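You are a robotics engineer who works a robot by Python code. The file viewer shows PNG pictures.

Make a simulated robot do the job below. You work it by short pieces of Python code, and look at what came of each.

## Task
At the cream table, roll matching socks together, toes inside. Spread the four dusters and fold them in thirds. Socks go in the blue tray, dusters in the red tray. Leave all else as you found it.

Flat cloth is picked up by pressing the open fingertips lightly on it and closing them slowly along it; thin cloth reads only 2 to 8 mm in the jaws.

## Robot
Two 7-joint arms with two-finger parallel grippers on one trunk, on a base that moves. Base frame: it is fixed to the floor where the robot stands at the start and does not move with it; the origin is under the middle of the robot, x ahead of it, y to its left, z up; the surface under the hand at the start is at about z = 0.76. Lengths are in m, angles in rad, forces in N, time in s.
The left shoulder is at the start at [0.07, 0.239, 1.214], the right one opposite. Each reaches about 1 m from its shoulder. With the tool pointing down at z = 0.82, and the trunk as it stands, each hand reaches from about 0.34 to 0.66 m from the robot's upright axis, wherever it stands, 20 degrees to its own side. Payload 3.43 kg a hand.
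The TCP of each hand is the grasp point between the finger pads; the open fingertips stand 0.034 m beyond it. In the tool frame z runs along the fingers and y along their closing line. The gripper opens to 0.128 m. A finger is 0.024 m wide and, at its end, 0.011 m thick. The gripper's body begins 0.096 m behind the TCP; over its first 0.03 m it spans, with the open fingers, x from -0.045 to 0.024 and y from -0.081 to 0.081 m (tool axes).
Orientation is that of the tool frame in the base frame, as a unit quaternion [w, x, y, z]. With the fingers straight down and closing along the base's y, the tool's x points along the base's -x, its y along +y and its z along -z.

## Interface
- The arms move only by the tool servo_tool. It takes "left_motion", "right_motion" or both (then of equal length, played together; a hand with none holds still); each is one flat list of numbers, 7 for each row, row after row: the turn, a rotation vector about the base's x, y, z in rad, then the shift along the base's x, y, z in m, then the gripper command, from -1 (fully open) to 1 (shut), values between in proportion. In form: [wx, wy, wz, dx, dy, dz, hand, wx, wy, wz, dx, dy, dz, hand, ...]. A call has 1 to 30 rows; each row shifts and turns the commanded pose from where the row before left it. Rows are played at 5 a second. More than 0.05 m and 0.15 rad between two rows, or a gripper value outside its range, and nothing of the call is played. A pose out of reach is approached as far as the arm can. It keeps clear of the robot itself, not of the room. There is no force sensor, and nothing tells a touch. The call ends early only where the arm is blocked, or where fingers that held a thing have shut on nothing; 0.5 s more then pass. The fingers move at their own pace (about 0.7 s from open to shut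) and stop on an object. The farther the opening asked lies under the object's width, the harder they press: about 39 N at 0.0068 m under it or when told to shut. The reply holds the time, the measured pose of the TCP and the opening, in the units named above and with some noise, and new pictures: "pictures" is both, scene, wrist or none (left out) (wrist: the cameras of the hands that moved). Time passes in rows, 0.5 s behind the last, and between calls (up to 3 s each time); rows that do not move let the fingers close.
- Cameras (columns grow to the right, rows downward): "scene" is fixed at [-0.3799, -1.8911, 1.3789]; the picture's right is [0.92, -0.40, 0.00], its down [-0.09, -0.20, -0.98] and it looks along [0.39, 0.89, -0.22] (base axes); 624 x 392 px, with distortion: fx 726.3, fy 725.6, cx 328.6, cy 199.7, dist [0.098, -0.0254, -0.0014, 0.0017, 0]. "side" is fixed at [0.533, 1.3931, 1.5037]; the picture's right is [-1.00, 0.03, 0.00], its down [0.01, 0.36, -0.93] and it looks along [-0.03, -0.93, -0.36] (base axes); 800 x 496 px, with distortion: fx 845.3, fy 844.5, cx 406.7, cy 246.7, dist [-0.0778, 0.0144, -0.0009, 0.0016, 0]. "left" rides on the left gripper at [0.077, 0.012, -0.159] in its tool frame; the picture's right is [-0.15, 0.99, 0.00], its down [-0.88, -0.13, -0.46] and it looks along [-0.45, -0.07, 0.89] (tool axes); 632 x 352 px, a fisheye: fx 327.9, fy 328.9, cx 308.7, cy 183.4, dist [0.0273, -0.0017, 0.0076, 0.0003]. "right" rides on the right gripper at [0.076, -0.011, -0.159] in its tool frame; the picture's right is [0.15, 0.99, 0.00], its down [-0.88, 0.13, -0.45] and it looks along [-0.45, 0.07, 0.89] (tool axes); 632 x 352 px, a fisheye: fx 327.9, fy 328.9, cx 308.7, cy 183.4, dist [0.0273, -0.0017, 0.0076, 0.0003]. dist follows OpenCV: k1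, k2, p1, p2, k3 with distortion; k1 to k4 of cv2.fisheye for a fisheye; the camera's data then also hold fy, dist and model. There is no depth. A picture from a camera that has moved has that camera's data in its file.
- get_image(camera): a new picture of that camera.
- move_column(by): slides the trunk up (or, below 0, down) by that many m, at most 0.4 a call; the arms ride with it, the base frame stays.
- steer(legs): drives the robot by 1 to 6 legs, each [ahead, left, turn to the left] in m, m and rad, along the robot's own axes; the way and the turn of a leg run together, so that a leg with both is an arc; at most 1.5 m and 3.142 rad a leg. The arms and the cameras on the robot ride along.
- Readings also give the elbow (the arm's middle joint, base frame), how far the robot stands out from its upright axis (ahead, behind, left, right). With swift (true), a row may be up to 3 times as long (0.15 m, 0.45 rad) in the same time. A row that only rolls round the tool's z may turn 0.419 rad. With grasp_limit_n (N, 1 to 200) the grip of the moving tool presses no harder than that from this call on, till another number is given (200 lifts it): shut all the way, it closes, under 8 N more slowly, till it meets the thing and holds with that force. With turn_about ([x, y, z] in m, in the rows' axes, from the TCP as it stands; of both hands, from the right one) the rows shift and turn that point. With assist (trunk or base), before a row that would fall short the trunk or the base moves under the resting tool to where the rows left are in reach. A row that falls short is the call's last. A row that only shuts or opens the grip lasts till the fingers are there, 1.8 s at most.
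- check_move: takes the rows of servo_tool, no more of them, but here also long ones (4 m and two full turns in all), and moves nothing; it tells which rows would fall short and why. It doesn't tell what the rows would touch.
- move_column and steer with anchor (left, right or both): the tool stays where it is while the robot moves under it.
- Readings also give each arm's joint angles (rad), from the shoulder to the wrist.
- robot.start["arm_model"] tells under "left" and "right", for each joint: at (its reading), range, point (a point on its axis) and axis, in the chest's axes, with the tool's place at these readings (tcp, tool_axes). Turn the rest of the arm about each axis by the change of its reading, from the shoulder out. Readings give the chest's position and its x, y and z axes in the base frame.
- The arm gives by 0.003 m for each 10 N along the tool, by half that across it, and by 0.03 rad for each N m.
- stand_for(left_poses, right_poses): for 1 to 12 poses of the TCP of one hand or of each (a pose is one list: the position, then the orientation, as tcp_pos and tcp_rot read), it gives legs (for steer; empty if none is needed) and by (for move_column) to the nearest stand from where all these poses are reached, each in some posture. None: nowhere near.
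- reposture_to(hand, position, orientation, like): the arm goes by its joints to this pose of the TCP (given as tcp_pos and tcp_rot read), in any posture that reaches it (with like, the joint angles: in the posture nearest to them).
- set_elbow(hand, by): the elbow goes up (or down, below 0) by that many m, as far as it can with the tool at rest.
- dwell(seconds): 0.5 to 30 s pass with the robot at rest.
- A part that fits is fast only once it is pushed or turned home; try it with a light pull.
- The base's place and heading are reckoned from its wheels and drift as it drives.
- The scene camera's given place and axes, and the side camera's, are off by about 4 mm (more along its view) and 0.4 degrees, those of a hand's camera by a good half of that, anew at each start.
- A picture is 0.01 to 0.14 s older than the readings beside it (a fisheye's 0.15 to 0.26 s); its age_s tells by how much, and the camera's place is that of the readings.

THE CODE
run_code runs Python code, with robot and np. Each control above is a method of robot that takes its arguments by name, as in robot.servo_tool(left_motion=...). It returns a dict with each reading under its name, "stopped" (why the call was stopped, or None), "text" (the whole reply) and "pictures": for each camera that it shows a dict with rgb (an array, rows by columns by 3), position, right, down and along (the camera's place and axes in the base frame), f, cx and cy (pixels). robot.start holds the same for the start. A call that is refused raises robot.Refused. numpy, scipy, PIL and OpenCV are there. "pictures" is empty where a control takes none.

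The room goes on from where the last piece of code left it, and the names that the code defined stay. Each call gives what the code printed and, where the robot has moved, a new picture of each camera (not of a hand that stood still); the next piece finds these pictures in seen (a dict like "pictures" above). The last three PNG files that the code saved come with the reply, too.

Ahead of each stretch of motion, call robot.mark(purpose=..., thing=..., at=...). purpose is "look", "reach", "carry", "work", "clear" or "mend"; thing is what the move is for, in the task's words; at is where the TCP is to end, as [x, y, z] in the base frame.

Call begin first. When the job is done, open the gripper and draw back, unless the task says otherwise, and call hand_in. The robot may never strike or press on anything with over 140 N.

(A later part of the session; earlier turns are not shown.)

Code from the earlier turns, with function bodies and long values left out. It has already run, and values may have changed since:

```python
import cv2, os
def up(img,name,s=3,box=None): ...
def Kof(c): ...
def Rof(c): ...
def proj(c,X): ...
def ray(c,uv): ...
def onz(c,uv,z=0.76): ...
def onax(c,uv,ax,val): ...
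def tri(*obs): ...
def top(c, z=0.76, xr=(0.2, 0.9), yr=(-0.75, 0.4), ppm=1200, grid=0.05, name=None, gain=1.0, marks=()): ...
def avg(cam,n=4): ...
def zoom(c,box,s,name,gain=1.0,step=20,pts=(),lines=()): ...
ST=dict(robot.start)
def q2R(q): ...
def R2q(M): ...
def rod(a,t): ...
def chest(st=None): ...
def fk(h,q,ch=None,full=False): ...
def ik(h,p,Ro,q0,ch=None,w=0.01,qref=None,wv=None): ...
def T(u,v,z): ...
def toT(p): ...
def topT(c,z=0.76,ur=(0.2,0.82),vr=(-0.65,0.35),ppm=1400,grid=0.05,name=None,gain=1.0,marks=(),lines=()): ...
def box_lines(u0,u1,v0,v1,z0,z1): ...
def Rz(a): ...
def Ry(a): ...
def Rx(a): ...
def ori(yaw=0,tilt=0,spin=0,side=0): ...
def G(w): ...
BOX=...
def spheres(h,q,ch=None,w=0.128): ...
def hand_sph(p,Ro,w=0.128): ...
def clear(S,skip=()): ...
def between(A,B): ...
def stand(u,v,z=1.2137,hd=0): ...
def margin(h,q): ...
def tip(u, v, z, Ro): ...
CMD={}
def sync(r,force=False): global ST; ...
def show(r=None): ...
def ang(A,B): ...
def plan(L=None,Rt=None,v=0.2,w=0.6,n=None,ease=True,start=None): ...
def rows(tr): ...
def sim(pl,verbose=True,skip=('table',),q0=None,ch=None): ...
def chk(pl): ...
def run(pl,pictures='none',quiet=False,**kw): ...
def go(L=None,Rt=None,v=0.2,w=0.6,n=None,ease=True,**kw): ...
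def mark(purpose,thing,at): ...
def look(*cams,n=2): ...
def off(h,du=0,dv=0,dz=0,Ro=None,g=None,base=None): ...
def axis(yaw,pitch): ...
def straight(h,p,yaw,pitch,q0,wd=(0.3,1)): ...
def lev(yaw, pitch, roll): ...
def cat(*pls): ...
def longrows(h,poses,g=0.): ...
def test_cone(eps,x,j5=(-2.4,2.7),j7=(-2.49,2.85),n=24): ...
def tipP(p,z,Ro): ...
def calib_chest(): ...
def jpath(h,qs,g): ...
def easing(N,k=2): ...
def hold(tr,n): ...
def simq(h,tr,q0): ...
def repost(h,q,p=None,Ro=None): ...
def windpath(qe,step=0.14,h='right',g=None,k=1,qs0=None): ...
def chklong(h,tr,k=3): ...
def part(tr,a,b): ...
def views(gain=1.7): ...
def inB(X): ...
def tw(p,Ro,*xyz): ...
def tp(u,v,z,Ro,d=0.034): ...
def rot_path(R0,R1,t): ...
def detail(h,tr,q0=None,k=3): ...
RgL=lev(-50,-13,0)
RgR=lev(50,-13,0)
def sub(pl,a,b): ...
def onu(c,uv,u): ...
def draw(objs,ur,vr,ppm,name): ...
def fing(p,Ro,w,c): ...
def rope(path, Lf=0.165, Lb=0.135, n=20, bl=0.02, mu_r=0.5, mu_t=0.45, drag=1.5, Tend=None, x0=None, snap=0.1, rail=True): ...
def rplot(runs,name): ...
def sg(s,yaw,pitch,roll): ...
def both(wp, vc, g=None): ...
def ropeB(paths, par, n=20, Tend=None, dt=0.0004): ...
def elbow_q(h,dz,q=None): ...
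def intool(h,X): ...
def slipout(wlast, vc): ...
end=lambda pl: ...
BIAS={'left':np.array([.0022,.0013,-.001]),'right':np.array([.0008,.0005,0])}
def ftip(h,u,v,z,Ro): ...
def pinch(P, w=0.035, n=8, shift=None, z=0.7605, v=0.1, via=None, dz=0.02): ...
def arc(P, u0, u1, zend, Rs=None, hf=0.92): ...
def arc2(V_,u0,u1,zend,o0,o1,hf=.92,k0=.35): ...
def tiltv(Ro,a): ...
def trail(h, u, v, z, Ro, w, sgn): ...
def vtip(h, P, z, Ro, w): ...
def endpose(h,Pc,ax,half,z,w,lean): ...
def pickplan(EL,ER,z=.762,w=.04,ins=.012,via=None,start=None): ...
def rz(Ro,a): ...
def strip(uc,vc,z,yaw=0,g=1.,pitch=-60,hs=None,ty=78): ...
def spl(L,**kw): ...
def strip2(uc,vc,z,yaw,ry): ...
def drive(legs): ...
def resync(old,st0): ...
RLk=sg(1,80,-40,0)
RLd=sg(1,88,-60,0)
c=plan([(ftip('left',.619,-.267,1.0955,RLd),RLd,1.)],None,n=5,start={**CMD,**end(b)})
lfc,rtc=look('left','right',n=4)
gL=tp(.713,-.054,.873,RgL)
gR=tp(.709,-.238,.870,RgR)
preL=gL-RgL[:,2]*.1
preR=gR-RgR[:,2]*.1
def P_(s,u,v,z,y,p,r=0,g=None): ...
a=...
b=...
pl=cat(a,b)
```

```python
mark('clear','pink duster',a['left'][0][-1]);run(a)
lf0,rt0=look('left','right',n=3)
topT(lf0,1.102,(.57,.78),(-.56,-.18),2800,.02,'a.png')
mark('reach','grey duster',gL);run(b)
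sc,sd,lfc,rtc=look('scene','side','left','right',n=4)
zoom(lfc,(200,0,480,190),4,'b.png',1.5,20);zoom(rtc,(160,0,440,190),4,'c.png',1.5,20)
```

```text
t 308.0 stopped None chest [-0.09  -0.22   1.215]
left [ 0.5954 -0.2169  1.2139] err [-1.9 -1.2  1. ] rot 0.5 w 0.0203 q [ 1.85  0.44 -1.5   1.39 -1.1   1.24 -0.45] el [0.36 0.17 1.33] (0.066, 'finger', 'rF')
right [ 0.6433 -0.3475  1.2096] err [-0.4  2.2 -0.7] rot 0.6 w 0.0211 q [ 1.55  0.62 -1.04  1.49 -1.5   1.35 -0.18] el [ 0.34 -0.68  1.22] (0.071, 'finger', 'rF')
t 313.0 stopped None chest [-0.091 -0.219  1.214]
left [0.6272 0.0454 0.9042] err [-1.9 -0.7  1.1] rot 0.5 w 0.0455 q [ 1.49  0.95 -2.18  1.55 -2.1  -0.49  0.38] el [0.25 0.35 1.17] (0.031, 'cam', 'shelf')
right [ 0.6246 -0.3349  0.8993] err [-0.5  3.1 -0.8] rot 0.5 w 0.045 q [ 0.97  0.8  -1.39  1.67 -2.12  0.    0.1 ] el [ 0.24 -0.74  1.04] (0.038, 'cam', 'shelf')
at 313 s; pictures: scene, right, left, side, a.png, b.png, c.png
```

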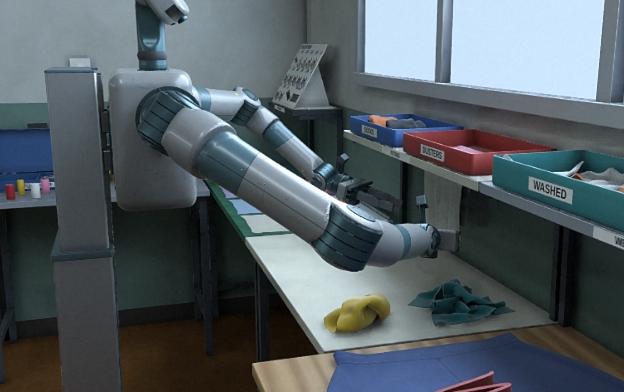

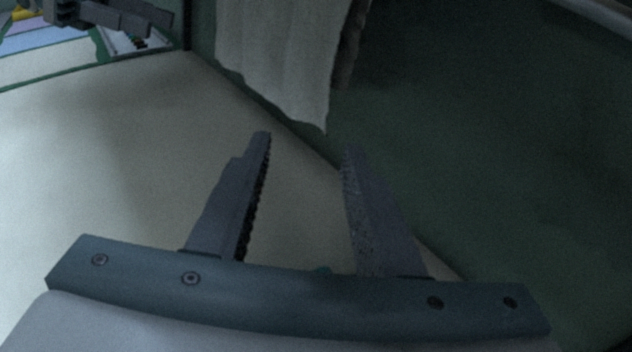

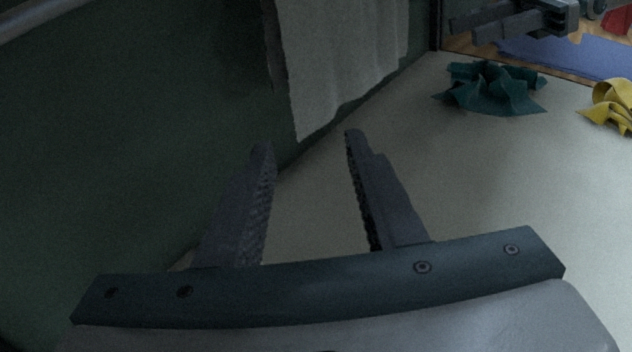

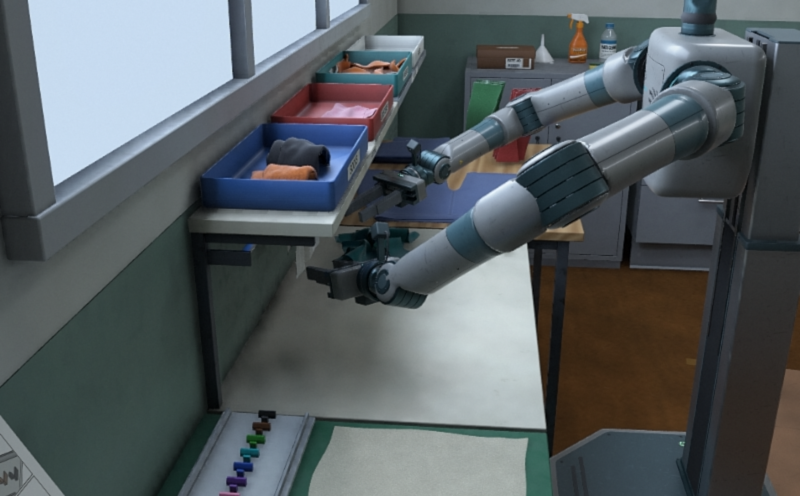

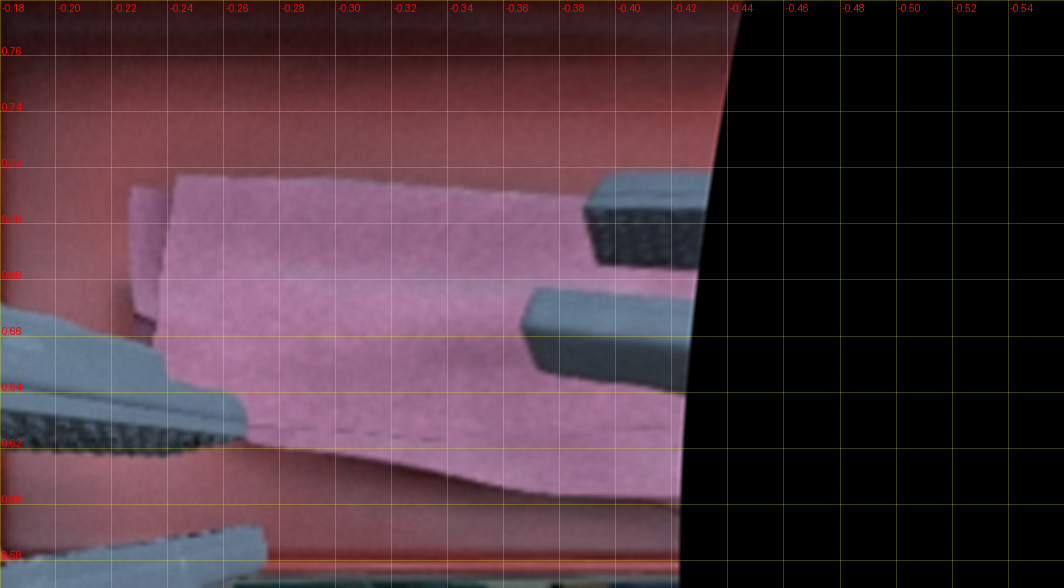

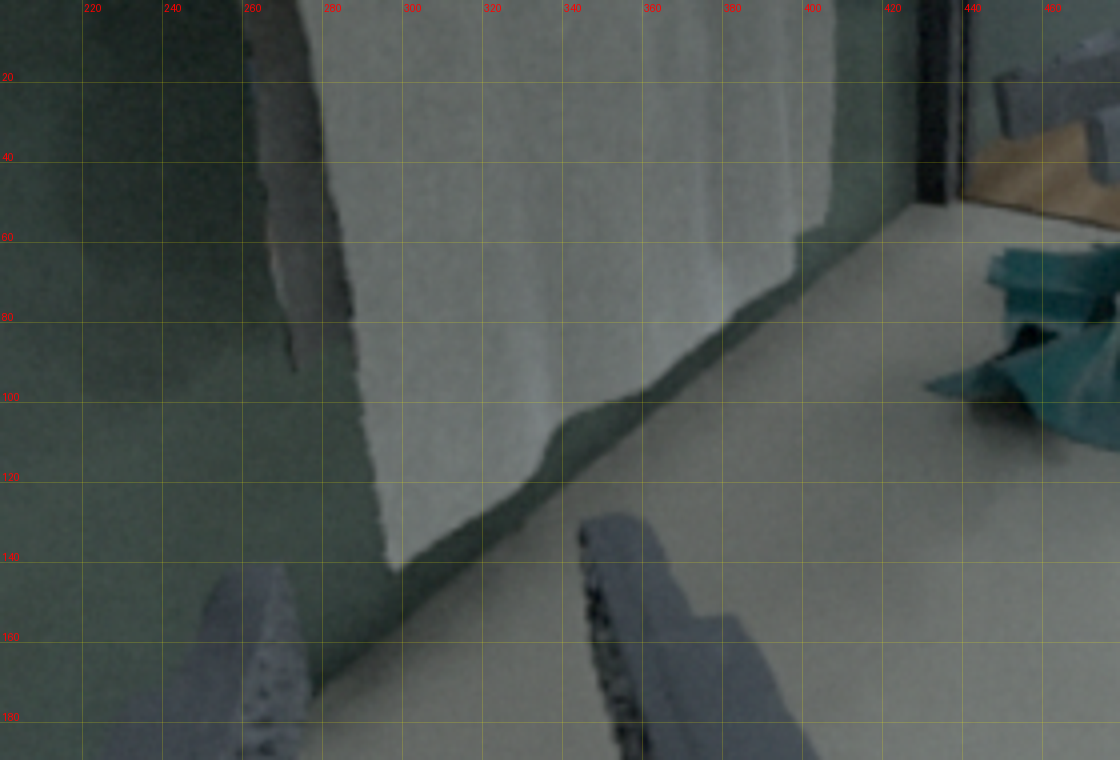

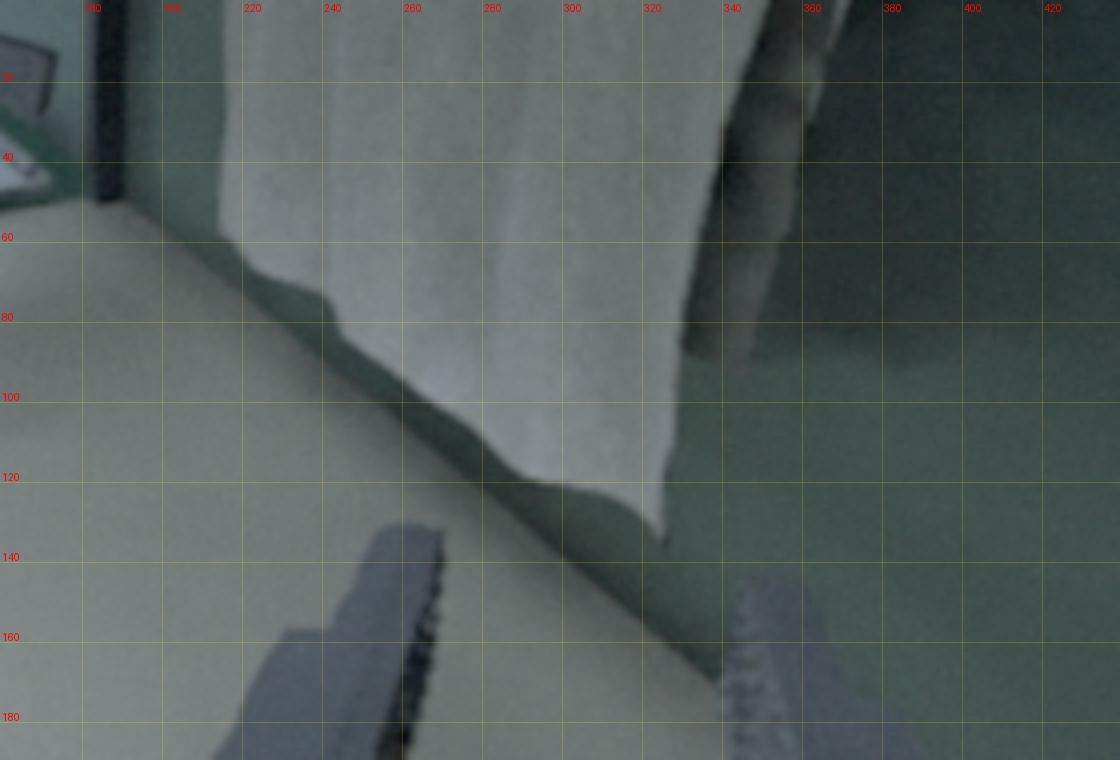

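```python
BIAS['right']=np.array([.0006,-.0025,.0003]);BIAS['left']=np.array([.0021,.0008,-.0012])
A=tri((lfc,(297,142)),(rtc,(214,57.5)));B=tri((rtc,(325,135.5)),(lfc,(406,55.5)))
print(toT(A[0]),A[1],toT(B[0]),B[1])
hl=toT(onz(lfc,np.array([(297,142),(310,133),(325,124),(334,118),(338,106),(345,102),(360,97),(372,87),(385,77),(397,69),(398,58),(406,55.5)]),A[0][2]))
hr=toT(onz(rtc,np.array([(325,135.5),(319,128),(310,123),(292,119),(278,107),(262,95),(245,83),(241,73),(226,68),(214,57.5)]),B[0][2]))
print(np.linalg.norm(np.diff(hl,axis=0),axis=1).sum(),np.linalg.norm(np.diff(hr,axis=0),axis=1).sum())
gL=tp(.712,-.055,.872,RgL);gR=tp(.717,-.243,.870,RgR)
draw([(hl,'magenta'),(hr,'red')]+fing(*CMD['left'][:2],.045,'blue')+fing(*CMD['right'][:2],.045,'blue')+fing(gL,RgL,.045,'green')+fing(gR,RgR,.045,'green'),(.56,.79),(-.42,.12),2400,'a.png')
```

```text
[ 0.70709945 -0.02808029  0.8564    ] [0.0006, 0.0006] [ 0.70791515 -0.26267819  0.8612    ] [0.0004, 0.0004]
0.2551394838403217 0.22877716429738215
at 313 s; pictures: a.png
```

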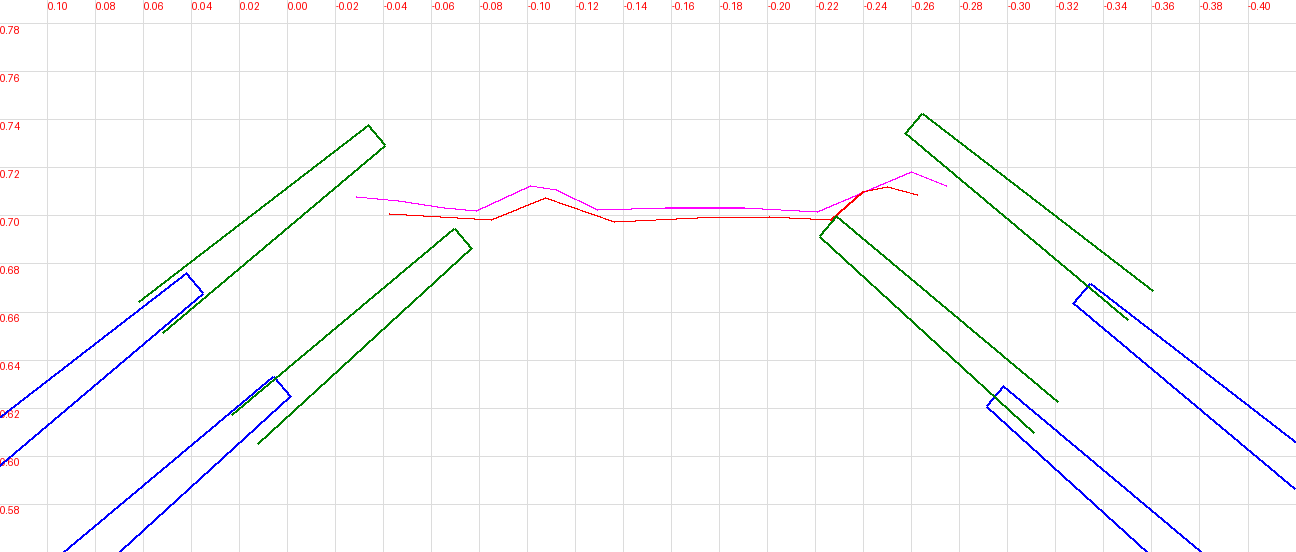

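```python
gL=tp(.716,-.050,.868,RgL)+T(*BIAS['left']);gR=tp(.716,-.2425,.872,RgR)+T(*BIAS['right'])
p0=plan([(gL,RgL,None)],[(gR,RgR,None)],v=.12)
sim(p0);run(p0)
lfc,rtc=look('left','right')
zoom(lfc,(180,20,460,260),3,'a.png',1.5,20);zoom(rtc,(160,20,440,260),3,'b.png',1.5,20)
```

```text
rows 6 worst {'left': (0.032, 'cam', 'shelf', 1), 'right': (0.034, 'cam', 'shelf', 2)} between (0.187, 'finger', 'finger', 6) {'left': array([ 1.4 ,  0.7 , -2.14,  1.28, -2.06, -0.52,  0.43]), 'right': array([ 1.14,  0.57, -1.61,  1.36, -2.09, -0.11,  0.2 ])}
t 315.4 stopped None chest [-0.09  -0.219  1.214]
left [ 0.6944 -0.0245  0.8749] err [-2.4 -0.6  0.5] rot 0.5 w 0.0455 q [ 1.4   0.72 -2.12  1.32 -2.05 -0.49  0.4 ] el [0.31 0.28 1.14] (0.048, 'cam', 'shelf')
right [ 0.695  -0.2678  0.8782] err [-0.3  2.6 -1.7] rot 0.5 w 0.045 q [ 1.12  0.57 -1.59  1.37 -2.07 -0.11  0.16] el [ 0.31 -0.66  1.05] (0.04, 'body', 'tealD')
at 315 s; pictures: scene, right, left, side, a.png, b.png
```

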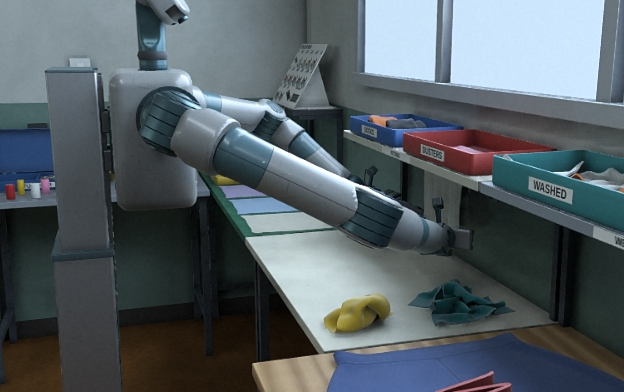

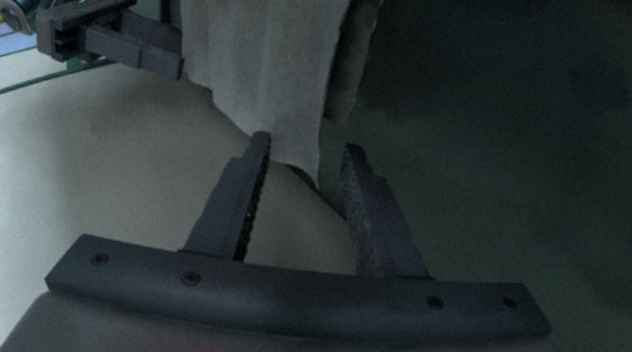

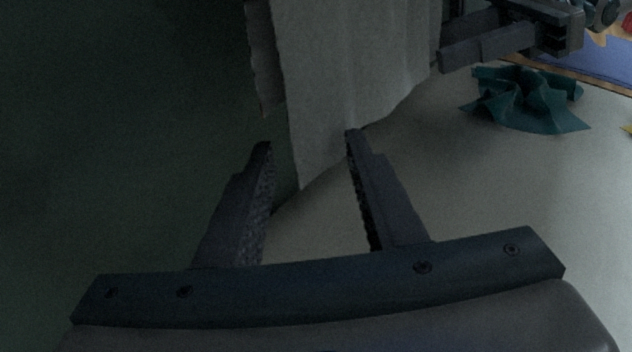

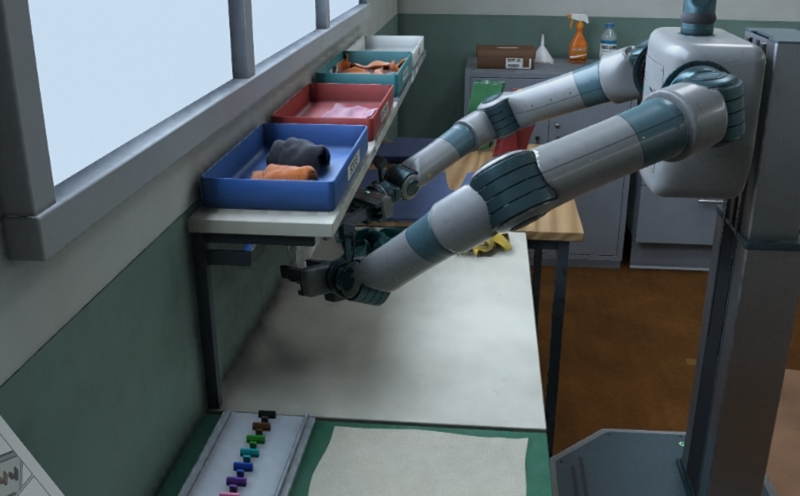

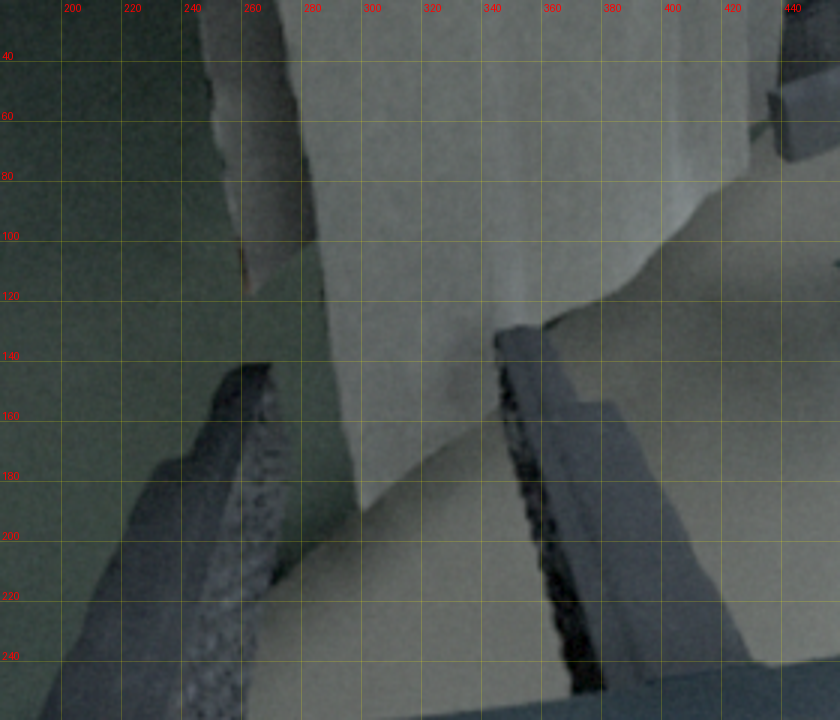

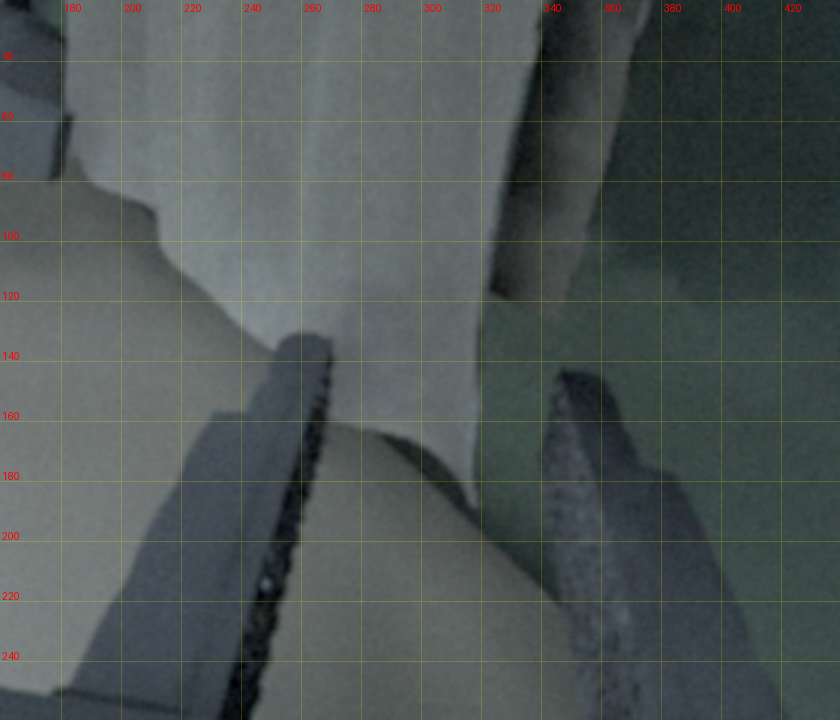

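```python
go([off('left',g=1)],[off('right',g=1)],n=1,ease=False)
def both(wp,vc,g=None):
    o=[[],[]]
    for w_ in wp:
        for k,(h,s) in enumerate((('left',1),('right',-1))):
            Ro=sg(s,*w_[3:6]);o[k].append((tp(w_[0],vc+s*w_[1],w_[2],Ro)+T(*BIAS[h]),Ro,w_[6] if len(w_)>6 else g))
    return o
VC=-.146
wp1=[(.61,.097,.90,56,-14,-42),(.495,.098,.955,62,-22,-74),(.43,.098,.93,68,-32,-86),(.385,.098,.895,73,-39,-90)]
wp2=[(.34,.098,.85,79,-45,-90),(.303,.098,.803,85,-49,-90),(.287,.098,.774,88,-50,-90)]
pl=plan(*both(wp1,VC,1.),v=.16,w=.7)
p2=cat(pl,plan(*both(wp2+[(.289,.135,.815,90,-56,-62),(.295,.112,.815,90,-65,0)],VC,1.),v=.12,w=.7,start=end(pl)))
sim(p2)
for h in pl: Q=detail(h,p2[h],k=3)
print(robot.check_move(**{h+'_motion':rows(t).ravel().tolist() for h,t in pl.items()})['text'])
```

```text
t 316.2 stopped None chest [-0.09  -0.219  1.214]
left [ 0.6945 -0.0245  0.8756] err [-2.3 -0.7  1.2] rot 0.5 w 0.0018 q [ 1.4   0.72 -2.12  1.32 -2.05 -0.49  0.41] el [0.31 0.28 1.14] (0.048, 'cam', 'shelf')
right [ 0.6955 -0.2682  0.8786] err [ 0.2  2.2 -1.3] rot 0.5 w 0.0018 q [ 1.13  0.57 -1.6   1.37 -2.07 -0.11  0.16] el [ 0.31 -0.66  1.05] (0.039, 'body', 'tealD')
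  ik short left 13 0.012 0.047 [ 1.9   1.07 -2.54  2.23 -2.83 -0.01  2.45]
rows 33 worst {'left': (0.029, 'cam', 'shelf', 7), 'right': (0.0, 'body', 'yellow', 21)} between (0.196, 'cam', 'cam', 33) {'left': array([ 1.74,  0.98, -2.35,  2.36, -1.91,  0.63, -0.17]), 'right': array([ 1.06,  0.71, -1.5 ,  2.35, -2.04,  1.21,  0.04])}
0 [ 1.4   0.72 -2.12  1.32 -2.05 -0.49  0.41] el [0.31 0.28 1.14] (0.06, 'fore', 'shelf') (0.048, 'cam', 'shelf')
3 [ 1.47  0.77 -2.21  1.45 -2.01 -0.5   0.7 ] el [0.3  0.3  1.16] (0.067, 'fore', 'shelf') (0.044, 'cam', 'shelf')
6 [ 1.58  0.88 -2.3   1.69 -1.96 -0.48  1.  ] el [0.27 0.33 1.19] (0.088, 'fore', 'shelf') (0.036, 'cam', 'shelf')
9 [ 1.87  0.99 -2.5   1.99 -1.95 -0.33  1.38] el [0.22 0.37 1.26] (0.116, 'fore', 'shelf') (0.046, 'cam', 'shelf')
12 [ 1.94  1.08 -2.54  2.19 -2.83 -0.09  2.48] el [0.19 0.39 1.27] (0.168, 'fore', 'shelf') (0.106, 'cam', 'shelf')
15 [ 1.63  1.2  -2.16  2.24 -1.45  0.32  1.02] el [0.16 0.41 1.21] (0.189, 'fore', 'shelf') (0.137, 'cam', 'shelf')
18 [ 1.58  1.15 -2.23  2.27 -1.66  0.36  1.09] el [0.17 0.4  1.2 ] (0.208, 'fore', 'table') (0.115, 'body', 'table')
21 [ 1.49  1.09 -2.28  2.24 -1.79  0.36  1.04] el [0.19 0.39 1.17] (0.163, 'fore', 'table') (0.067, 'body', 'table')
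24 [ 1.66  1.16 -2.32  2.3  -1.64  0.51  0.54] el [0.17 0.4  1.21] (0.215, 'fore', 'table') (0.114, 'body', 'table')
27 [ 1.71  1.13 -2.34  2.31 -1.67  0.57  0.21] el [0.18 0.4  1.22] (0.214, 'fore', 'shelf') (0.129, 'body', 'table')
30 [ 1.74  1.06 -2.35  2.33 -1.77  0.6  -0.04] el [0.21 0.38 1.23] (0.211, 'fore', 'shelf') (0.143, 'body', 'table')
33 [ 1.74  0.98 -2.35  2.36 -1.91  0.63 -0.17] el [0.23 0.36 1.23] (0.213, 'fore', 'shelf') (0.157, 'body', 'table')
0 [ 1.13  0.57 -1.6   1.37 -2.07 -0.11  0.16] el [ 0.31 -0.66  1.05] (0.055, 'fore', 'tealD') (0.039, 'body', 'tealD')
3 [ 1.09  0.65 -1.54  1.53 -1.91 -0.03  0.31] el [ 0.29 -0.69  1.05] (0.065, 'fore', 'yellow') (0.031, 'body', 'tealD')
6 [ 0.87  0.72 -1.22  1.76 -1.96  0.21  0.63] el [ 0.24 -0.72  1.  ] (0.073, 'fore', 'yellow') (0.035, 'cam', 'shelf')
9 [ 0.76  0.79 -0.99  2.08 -2.09  0.57  1.2 ] el [ 0.21 -0.74  0.99] (0.118, 'fore', 'shelf') (0.047, 'cam', 'shelf')
12 [ 0.75  0.82 -0.99  2.26 -2.05  0.84  1.53] el [ 0.2  -0.76  1.  ] (0.136, 'fore', 'yellow') (0.095, 'body', 'yellow')
15 [ 0.75  0.82 -1.05  2.31 -2.05  0.94  1.55] el [ 0.2  -0.75  1.  ] (0.125, 'fore', 'yellow') (0.075, 'body', 'yellow')
18 [ 0.71  0.81 -1.15  2.32 -2.08  1.01  1.47] el [ 0.19 -0.75  0.98] (0.101, 'fore', 'yellow') (0.039, 'body', 'yellow')
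21 [ 0.67  0.79 -1.25  2.28 -2.12  1.    1.31] el [ 0.18 -0.74  0.97] (0.072, 'fore', 'yellow') (0.0, 'body', 'yellow')
24 [ 0.83  0.86 -1.29  2.36 -2.01  1.08  0.96] el [ 0.2  -0.76  1.02] (0.122, 'fore', 'yellow') (0.036, 'body', 'yellow')
27 [ 0.92  0.83 -1.36  2.35 -1.98  1.12  0.6 ] el [ 0.23 -0.75  1.03] (0.134, 'fore', 'yellow') (0.05, 'body', 'yellow')
30 [ 1.    0.78 -1.43  2.35 -2.    1.17  0.27] el [ 0.25 -0.74  1.04] (0.143, 'fore', 'yellow') (0.068, 'body', 'yellow')
33 [ 1.06  0.71 -1.5   2.35 -2.04  1.21  0.04] el [ 0.28 -0.71  1.05] (0.146, 'fore', 'yellow') (0.096, 'body', 'yellow')
left hand would fall short: row 13, 14 (row 13: joint 3, 5 at its end (1 is at the shoulder); short by 0.031 m and 0.087 rad; another posture of the arm reaches the last pose; with assist the robot looks for a place from which the rows are in reach)
at 317 s; pictures: scene, right, left, side
```

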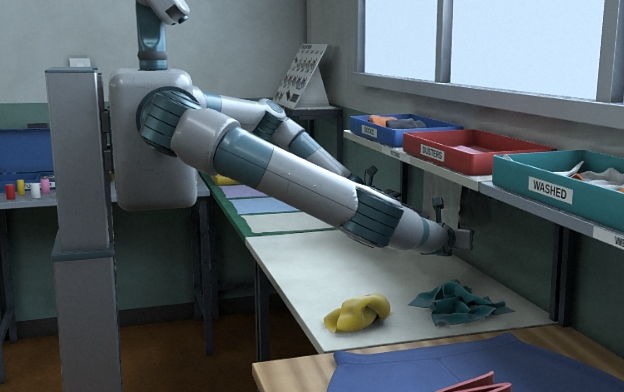

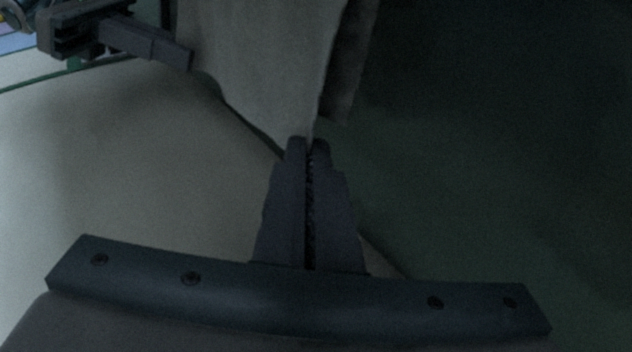

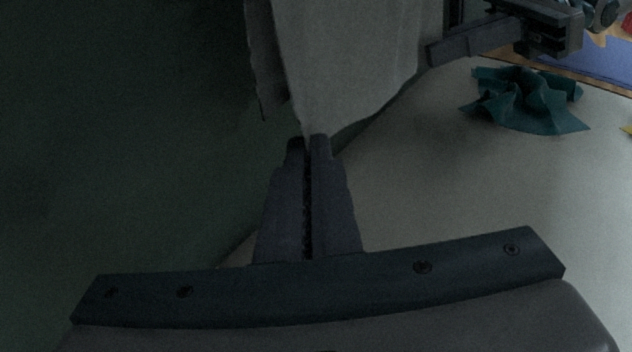

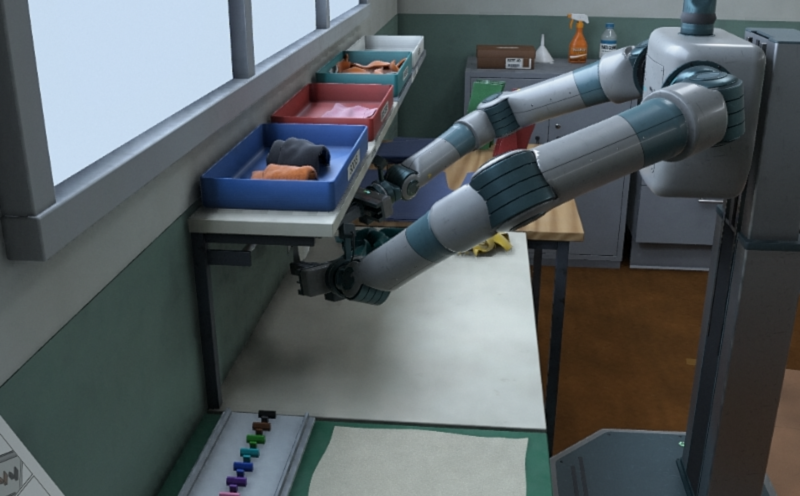

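```python
import itertools
wp1=[(.61,.097,.90,56,-14,-42),(.495,.098,.955,62,-24,-74),(.43,.098,.93,68,-35,-86),(.385,.098,.895,73,-43,-90)]
wp2=[(.34,.098,.85,79,-50,-90),(.303,.098,.803,85,-55,-90),(.287,.098,.774,88,-57,-90)]
Rside=both(wp1,VC,1.)[1];res=[]
for y1,y2,y3,dp in itertools.product((44,50,56),(48,55,62),(56,62,68),(0,6)):
    w=[(.61,.097,.90,y1,-14,-42),(.495,.098,.955,y2,-24-dp,-74),(.43,.098,.93,y3,-35-dp,-86),(.385,.098,.895,y3+6,-43-dp*.5,-90)]
    pl=plan(both(w,VC,1.)[0],Rside,v=.16,w=.7)
    Q=simq('left',pl['left'],ST['left_joint angles'])
    cl=min(clear(spheres('left',Q[i],None,.002),['table'])[0] for i in range(4,11))
    res.append((round(abs(np.diff(Q,axis=0)).max(),2),round(Q[:,2].min(),2),round(Q[:,4].min(),2),cl,(y1,y2,y3,dp),Q[-1].round(2).tolist()))
for x in sorted(res)[:12]: print(x)
```

```text
(np.float64(0.22), np.float64(-2.54), np.float64(-2.05), 0.041, (50, 55, 68, 0), [1.96, 1.05, -2.54, 2.24, -1.33, 0.17, 1.0])
(np.float64(0.27), np.float64(-2.54), np.float64(-2.05), 0.033, (56, 55, 68, 0), [1.96, 1.05, -2.54, 2.24, -1.33, 0.17, 1.0])
(np.float64(0.28), np.float64(-2.15), np.float64(-2.05), 0.043, (44, 62, 68, 0), [1.68, 1.17, -2.15, 2.24, -1.5, 0.38, 1.12])
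(np.float64(0.33), np.float64(-2.54), np.float64(-2.26), 0.02, (56, 62, 62, 6), [1.98, 1.04, -2.54, 2.31, -2.08, 0.23, 1.84])
(np.float64(0.35), np.float64(-2.54), np.float64(-2.26), 0.022, (56, 62, 56, 6), [1.79, 1.14, -2.29, 2.37, -2.23, 0.41, 2.02])
(np.float64(0.35), np.float64(-2.54), np.float64(-2.26), 0.035, (50, 62, 56, 0), [1.57, 1.21, -2.04, 2.36, -2.15, 0.43, 1.87])
(np.float64(0.41), np.float64(-2.54), np.float64(-2.05), 0.033, (56, 48, 56, 6), [1.96, 1.04, -2.54, 2.37, 0.64, -0.3, -0.81])
(np.float64(0.41), np.float64(-2.54), np.float64(-2.05), 0.041, (50, 48, 56, 6), [1.96, 1.04, -2.54, 2.37, 0.64, -0.3, -0.81])
(np.float64(0.41), np.float64(-2.54), np.float64(-2.05), 0.045, (44, 48, 56, 6), [1.96, 1.04, -2.54, 2.37, 0.64, -0.3, -0.81])
(np.float64(0.42), np.float64(-2.54), np.float64(-2.05), 0.037, (56, 48, 56, 0), [1.94, 1.07, -2.54, 2.36, 0.51, -0.26, -0.73])
(np.float64(0.42), np.float64(-2.54), np.float64(-2.05), 0.041, (50, 48, 56, 0), [1.94, 1.07, -2.54, 2.36, 0.51, -0.26, -0.73])
(np.float64(0.42), np.float64(-2.54), np.float64(-2.05), 0.045, (44, 48, 56, 0), [1.94, 1.07, -2.54, 2.36, 0.51, -0.26, -0.73])
at 317 s; pictures: none, as the robot has not moved
```

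```python
def mk(y1,y2,y3,dp):
    w=[(.61,.097,.90,y1,-14,-42),(.495,.098,.955,y2,-24-dp,-74),(.43,.098,.93,y3,-35-dp,-86),(.385,.098,.895,min(y3+6,75),-43-dp*.5,-90)]
    return plan(both(w,VC,1.)[0],Rside,v=.16,w=.7)
for cand in[(50,55,68,0),(50,53,68,0),(50,57,68,0),(50,55,66,0),(50,55,70,0),(44,62,68,0),(48,57,68,2),(50,52,66,3),(50,50,64,3)]:
    pl=mk(*cand);p2=cat(pl,plan(*both(wp2+[(.289,.135,.815,90,-60,-62),(.295,.112,.815,90,-65,0)],VC,1.),n=16,ease=False,start=end(pl)))
    Q=simq('left',p2['left'],ST['left_joint angles'])
    r=robot.check_move(**{h+'_motion':rows(t)[:30].ravel().tolist() for h,t in p2.items()})
    print(cand,len(Q),abs(np.diff(Q,axis=0)).max().round(2),Q[14].round(2),Q[-1].round(2),r['text'][:150])
```

```text
(50, 55, 68, 0) 31 0.37 [ 1.96  1.05 -2.54  2.24 -1.33  0.17  1.  ] [ 1.86  0.9  -2.53  2.36 -1.97  0.51 -0.08] every row is in reach
(50, 53, 68, 0) 32 0.37 [ 1.97  1.06 -2.54  2.23 -1.2   0.15  0.87] [ 1.86  0.9  -2.53  2.36 -1.97  0.51 -0.08] every row is in reach
(50, 57, 68, 0) 31 0.3 [ 1.92  1.08 -2.47  2.24 -1.39  0.21  1.05] [ 1.86  0.9  -2.53  2.36 -1.97  0.51 -0.08] every row is in reach
(50, 55, 66, 0) 31 0.48 [ 1.96  1.06 -2.54  2.26 -1.58  0.16  1.27] [ 1.86  0.9  -2.53  2.36 -1.97  0.51 -0.08] every row is in reach
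(50, 55, 70, 0) 32 0.45 [ 1.97  1.06 -2.53  2.21 -1.06  0.17  0.72] [ 1.86  0.9  -2.53  2.36 -1.97  0.51 -0.08] every row is in reach
(44, 62, 68, 0) 32 0.28 [ 1.68  1.18 -2.14  2.23 -1.46  0.36  1.09] [ 1.79  0.95 -2.42  2.36 -1.93  0.59 -0.14] every row is in reach
(48, 57, 68, 2) 31 0.33 [ 1.97  1.04 -2.54  2.24 -1.4   0.19  1.08] [ 1.86  0.9  -2.53  2.36 -1.97  0.51 -0.08] every row is in reach
(50, 52, 66, 3) 32 1.47 [ 1.89  1.1  -2.4   2.26  1.53 -0.25 -1.84] [ 1.84  0.86 -2.54  2.41  0.95 -0.54 -2.97] every row is in reach
(50, 50, 64, 3) 32 1.17 [ 1.98  1.06 -2.54  2.28  1.27 -0.17 -1.53] [ 1.84  0.86 -2.54  2.41  0.95 -0.54 -2.97] every row is in reach
at 317 s; pictures: scene, side
```

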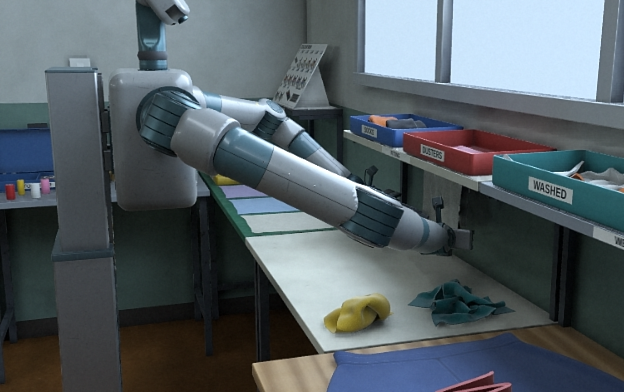

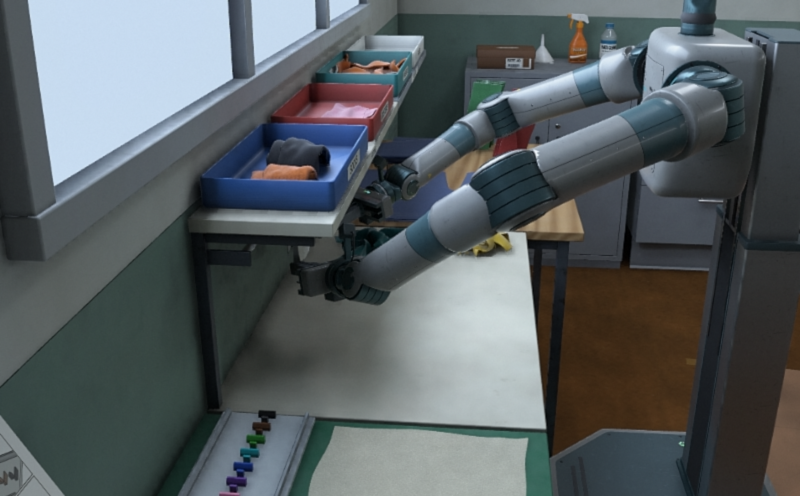

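```python
pl=mk(47,58,68,0);sim(pl)
t=robot.check_move(**{h+'_motion':rows(t).ravel().tolist() for h,t in pl.items()})['text'];print(t)
assert 'every row' in t
mark('work','grey duster: pull off the rail and spread',pl['left'][0][-1])
r=run(pl)
sc,sd,lfc,rtc=look('scene','side','left','right')
zoom(sd,(290,200,560,380),4,'a.png',1.2,20);zoom(sc,(250,160,480,330),5,'b.png',1.2,20)
```

```text
rows 14 worst {'left': (0.043, 'cam', 'shelf', 4), 'right': (0.028, 'cam', 'shelf', 7)} between (0.216, 'finger', 'finger', 1) {'left': array([ 1.96,  1.05, -2.54,  2.24, -1.33,  0.17,  1.  ]), 'right': array([ 0.8 ,  0.79, -1.06,  2.31, -2.05,  1.02,  1.61])}
every row is in reach
t 320.7 stopped None chest [-0.092 -0.218  1.214]
left [ 0.3776 -0.0249  0.9186] err [-2.6 -1.6  1.6] rot 0.4 w 0.0018 q [ 1.98  1.04 -2.57  2.26 -1.31  0.16  0.99] el [0.2  0.38 1.28] (0.128, 'cam', 'shelf')
right [ 0.3765 -0.2666  0.9173] err [-1.8  3.7 -1.2] rot 0.5 w 0.0018 q [ 0.74  0.77 -0.99  2.32 -2.06  1.07  1.59] el [ 0.21 -0.74  0.98] (0.092, 'body', 'yellow')
at 321 s; pictures: scene, right, left, side, a.png, b.png
```

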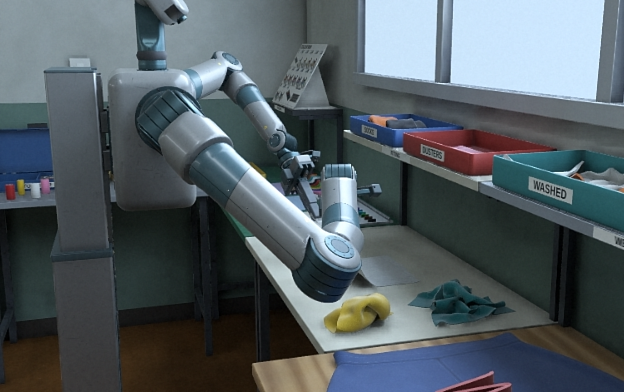

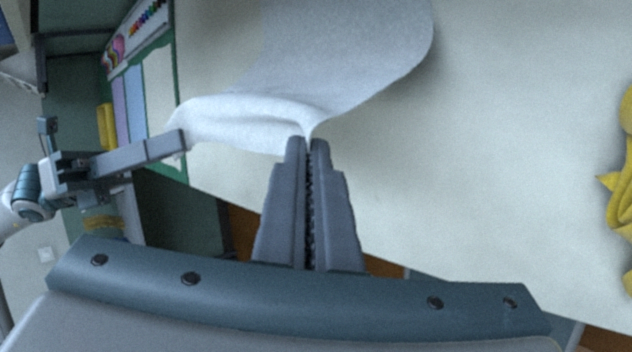

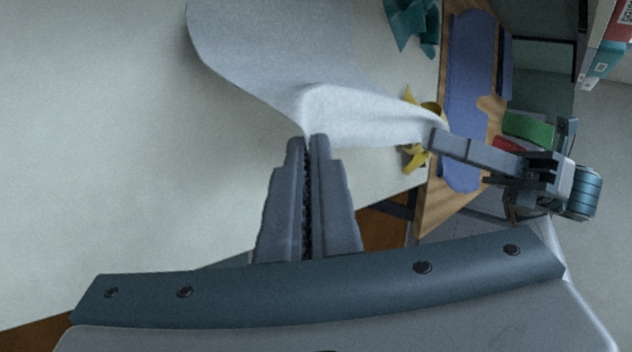

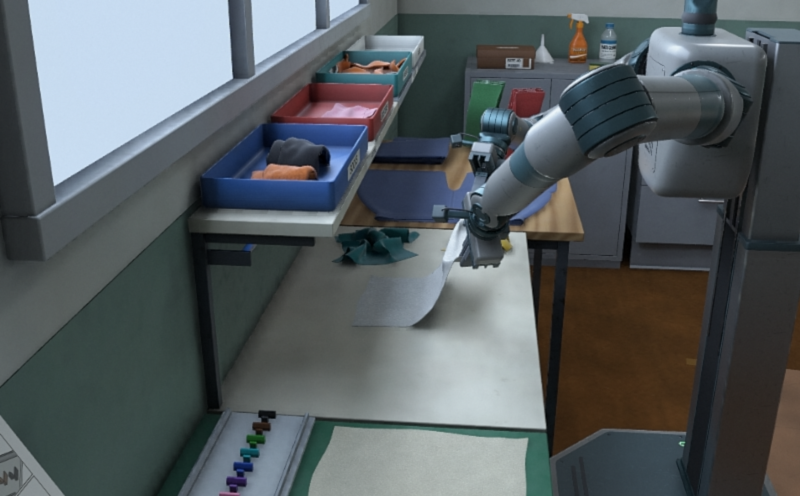

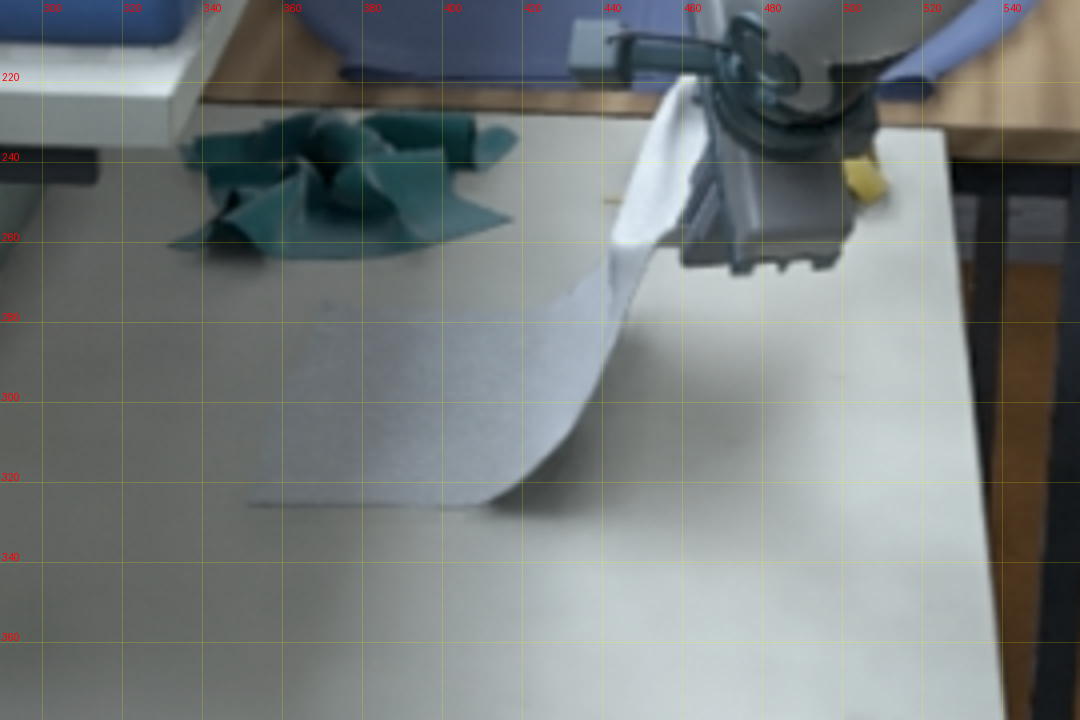

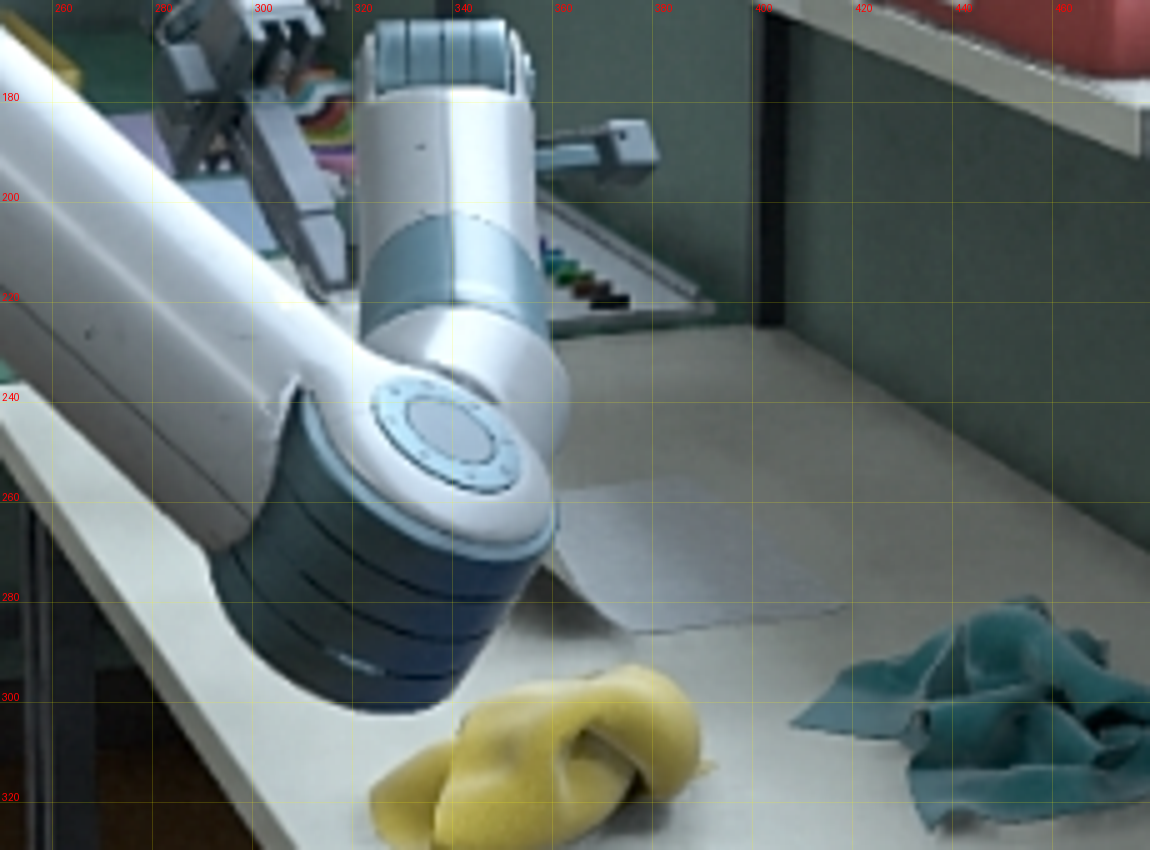

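```python
print(toT(onz(sd,(351,325.5),.762)),toT(onz(sd,(370.5,276),.762)))
a=plan(*both(wp2,VC,1.),v=.12,w=.7)
def slipout2(st):
    o=[[],[]]
    for k,(h,s) in enumerate((('left',1),('right',-1))):
        p,Ro=st[h][:2];up=Ro[:,1]*np.sign(Ro[2,1])
        o[k]=[(p+up*.007,Ro,G(.014)),(p+up*.012+T(0,s*.026,.014),Ro,G(.024))]
    return o
so=slipout2(end(a))
b=plan(so[0][:1],so[1][:1],n=2,ease=False,start=end(a))
hv=both([(.289,.128,.82,90,-60,-62,G(.032)),(.295,.11,.815,90,-65,0,G(.033))],VC)
c=plan(so[0][1:],so[1][1:],n=3,ease=False,start=end(b))
d=plan(*hv,v=.12,w=.74,start=end(c))
sim(cat(a,b,c,d));t=robot.check_move(**{h+'_motion':rows(t)[:30].ravel().tolist() for h,t in cat(a,b,c,d).items()})['text'];print(t)
assert 'every row' in t
mark('work','grey duster: lay it flat',a['left'][0][-1]);run(a)
mark('clear','grey duster',d['left'][0][-1]);run(cat(b,c,d))
sc,sd,lfc,rtc=look('scene','side','left','right',n=3)
def blue(c,k=6):
    c=dict(c);x=np.asarray(c['rgb'],float);m=x.mean(2,keepdims=True);d=cv2.GaussianBlur((x-m).astype(np.float32),(0,0),.8);d=d-np.median(d[100:250,100:500].reshape(-1,3),0)
    c['rgb']=np.clip(m+k*d,0,255).astype(np.uint8);return c
topT(blue(lfc),.762,(.22,.66),(-.33,.03),2000,.02,'b.png');topT(blue(rtc),.762,(.22,.66),(-.33,.03),2000,.02,'c.png')
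zoom(sd,(320,240,560,360),4,'a.png',1.2,20)
```

```text
[ 0.60273621 -0.02230583  0.762     ] [ 0.59805445 -0.27147765  0.762     ]
rows 25 worst {'left': (0.083, 'body', 'table', 8), 'right': (0.018, 'body', 'yellow', 8)} between (0.177, 'finger', 'finger', 10) {'left': array([ 1.86,  0.89, -2.54,  2.36, -1.97,  0.5 , -0.07]), 'right': array([ 1.02,  0.7 , -1.45,  2.34, -2.04,  1.25,  0.02])}
every row is in reach
t 323.8 stopped None chest [-0.092 -0.218  1.214]
left [ 0.2863 -0.0294  0.8028] err [-2.2 -0.7  1.5] rot 0.4 w 0.0018 q [ 1.46  1.07 -2.2   2.31 -2.    0.54  1.34] el [0.2  0.38 1.17] (0.216, 'cam', 'shelf')
right [ 0.2872 -0.2621  0.8011] err [ 0.3  2.9 -1.7] rot 0.5 w 0.0018 q [ 0.67  0.71 -1.22  2.31 -2.18  1.2   1.42] el [ 0.2  -0.72  0.95] (0.019, 'body', 'yellow')
t 327.9 stopped None chest [-0.092 -0.218  1.215]
left [ 0.2945 -0.0211  0.8462] err [-2.6 -0.2  1.6] rot 0.4 w 0.033 q [ 1.56  1.05 -2.12  2.38 -1.91  0.78 -0.2 ] el [0.21 0.38 1.2 ] (0.213, 'wrist', 'shelf')
right [ 0.2952 -0.2705  0.8446] err [-0.4  2.4 -1.5] rot 0.6 w 0.033 q [ 1.01  0.69 -1.45  2.35 -2.05  1.25  0.01] el [ 0.27 -0.71  1.03] (0.098, 'body', 'yellow')
at 328 s; pictures: scene, right, left, side, b.png, c.png, a.png
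```

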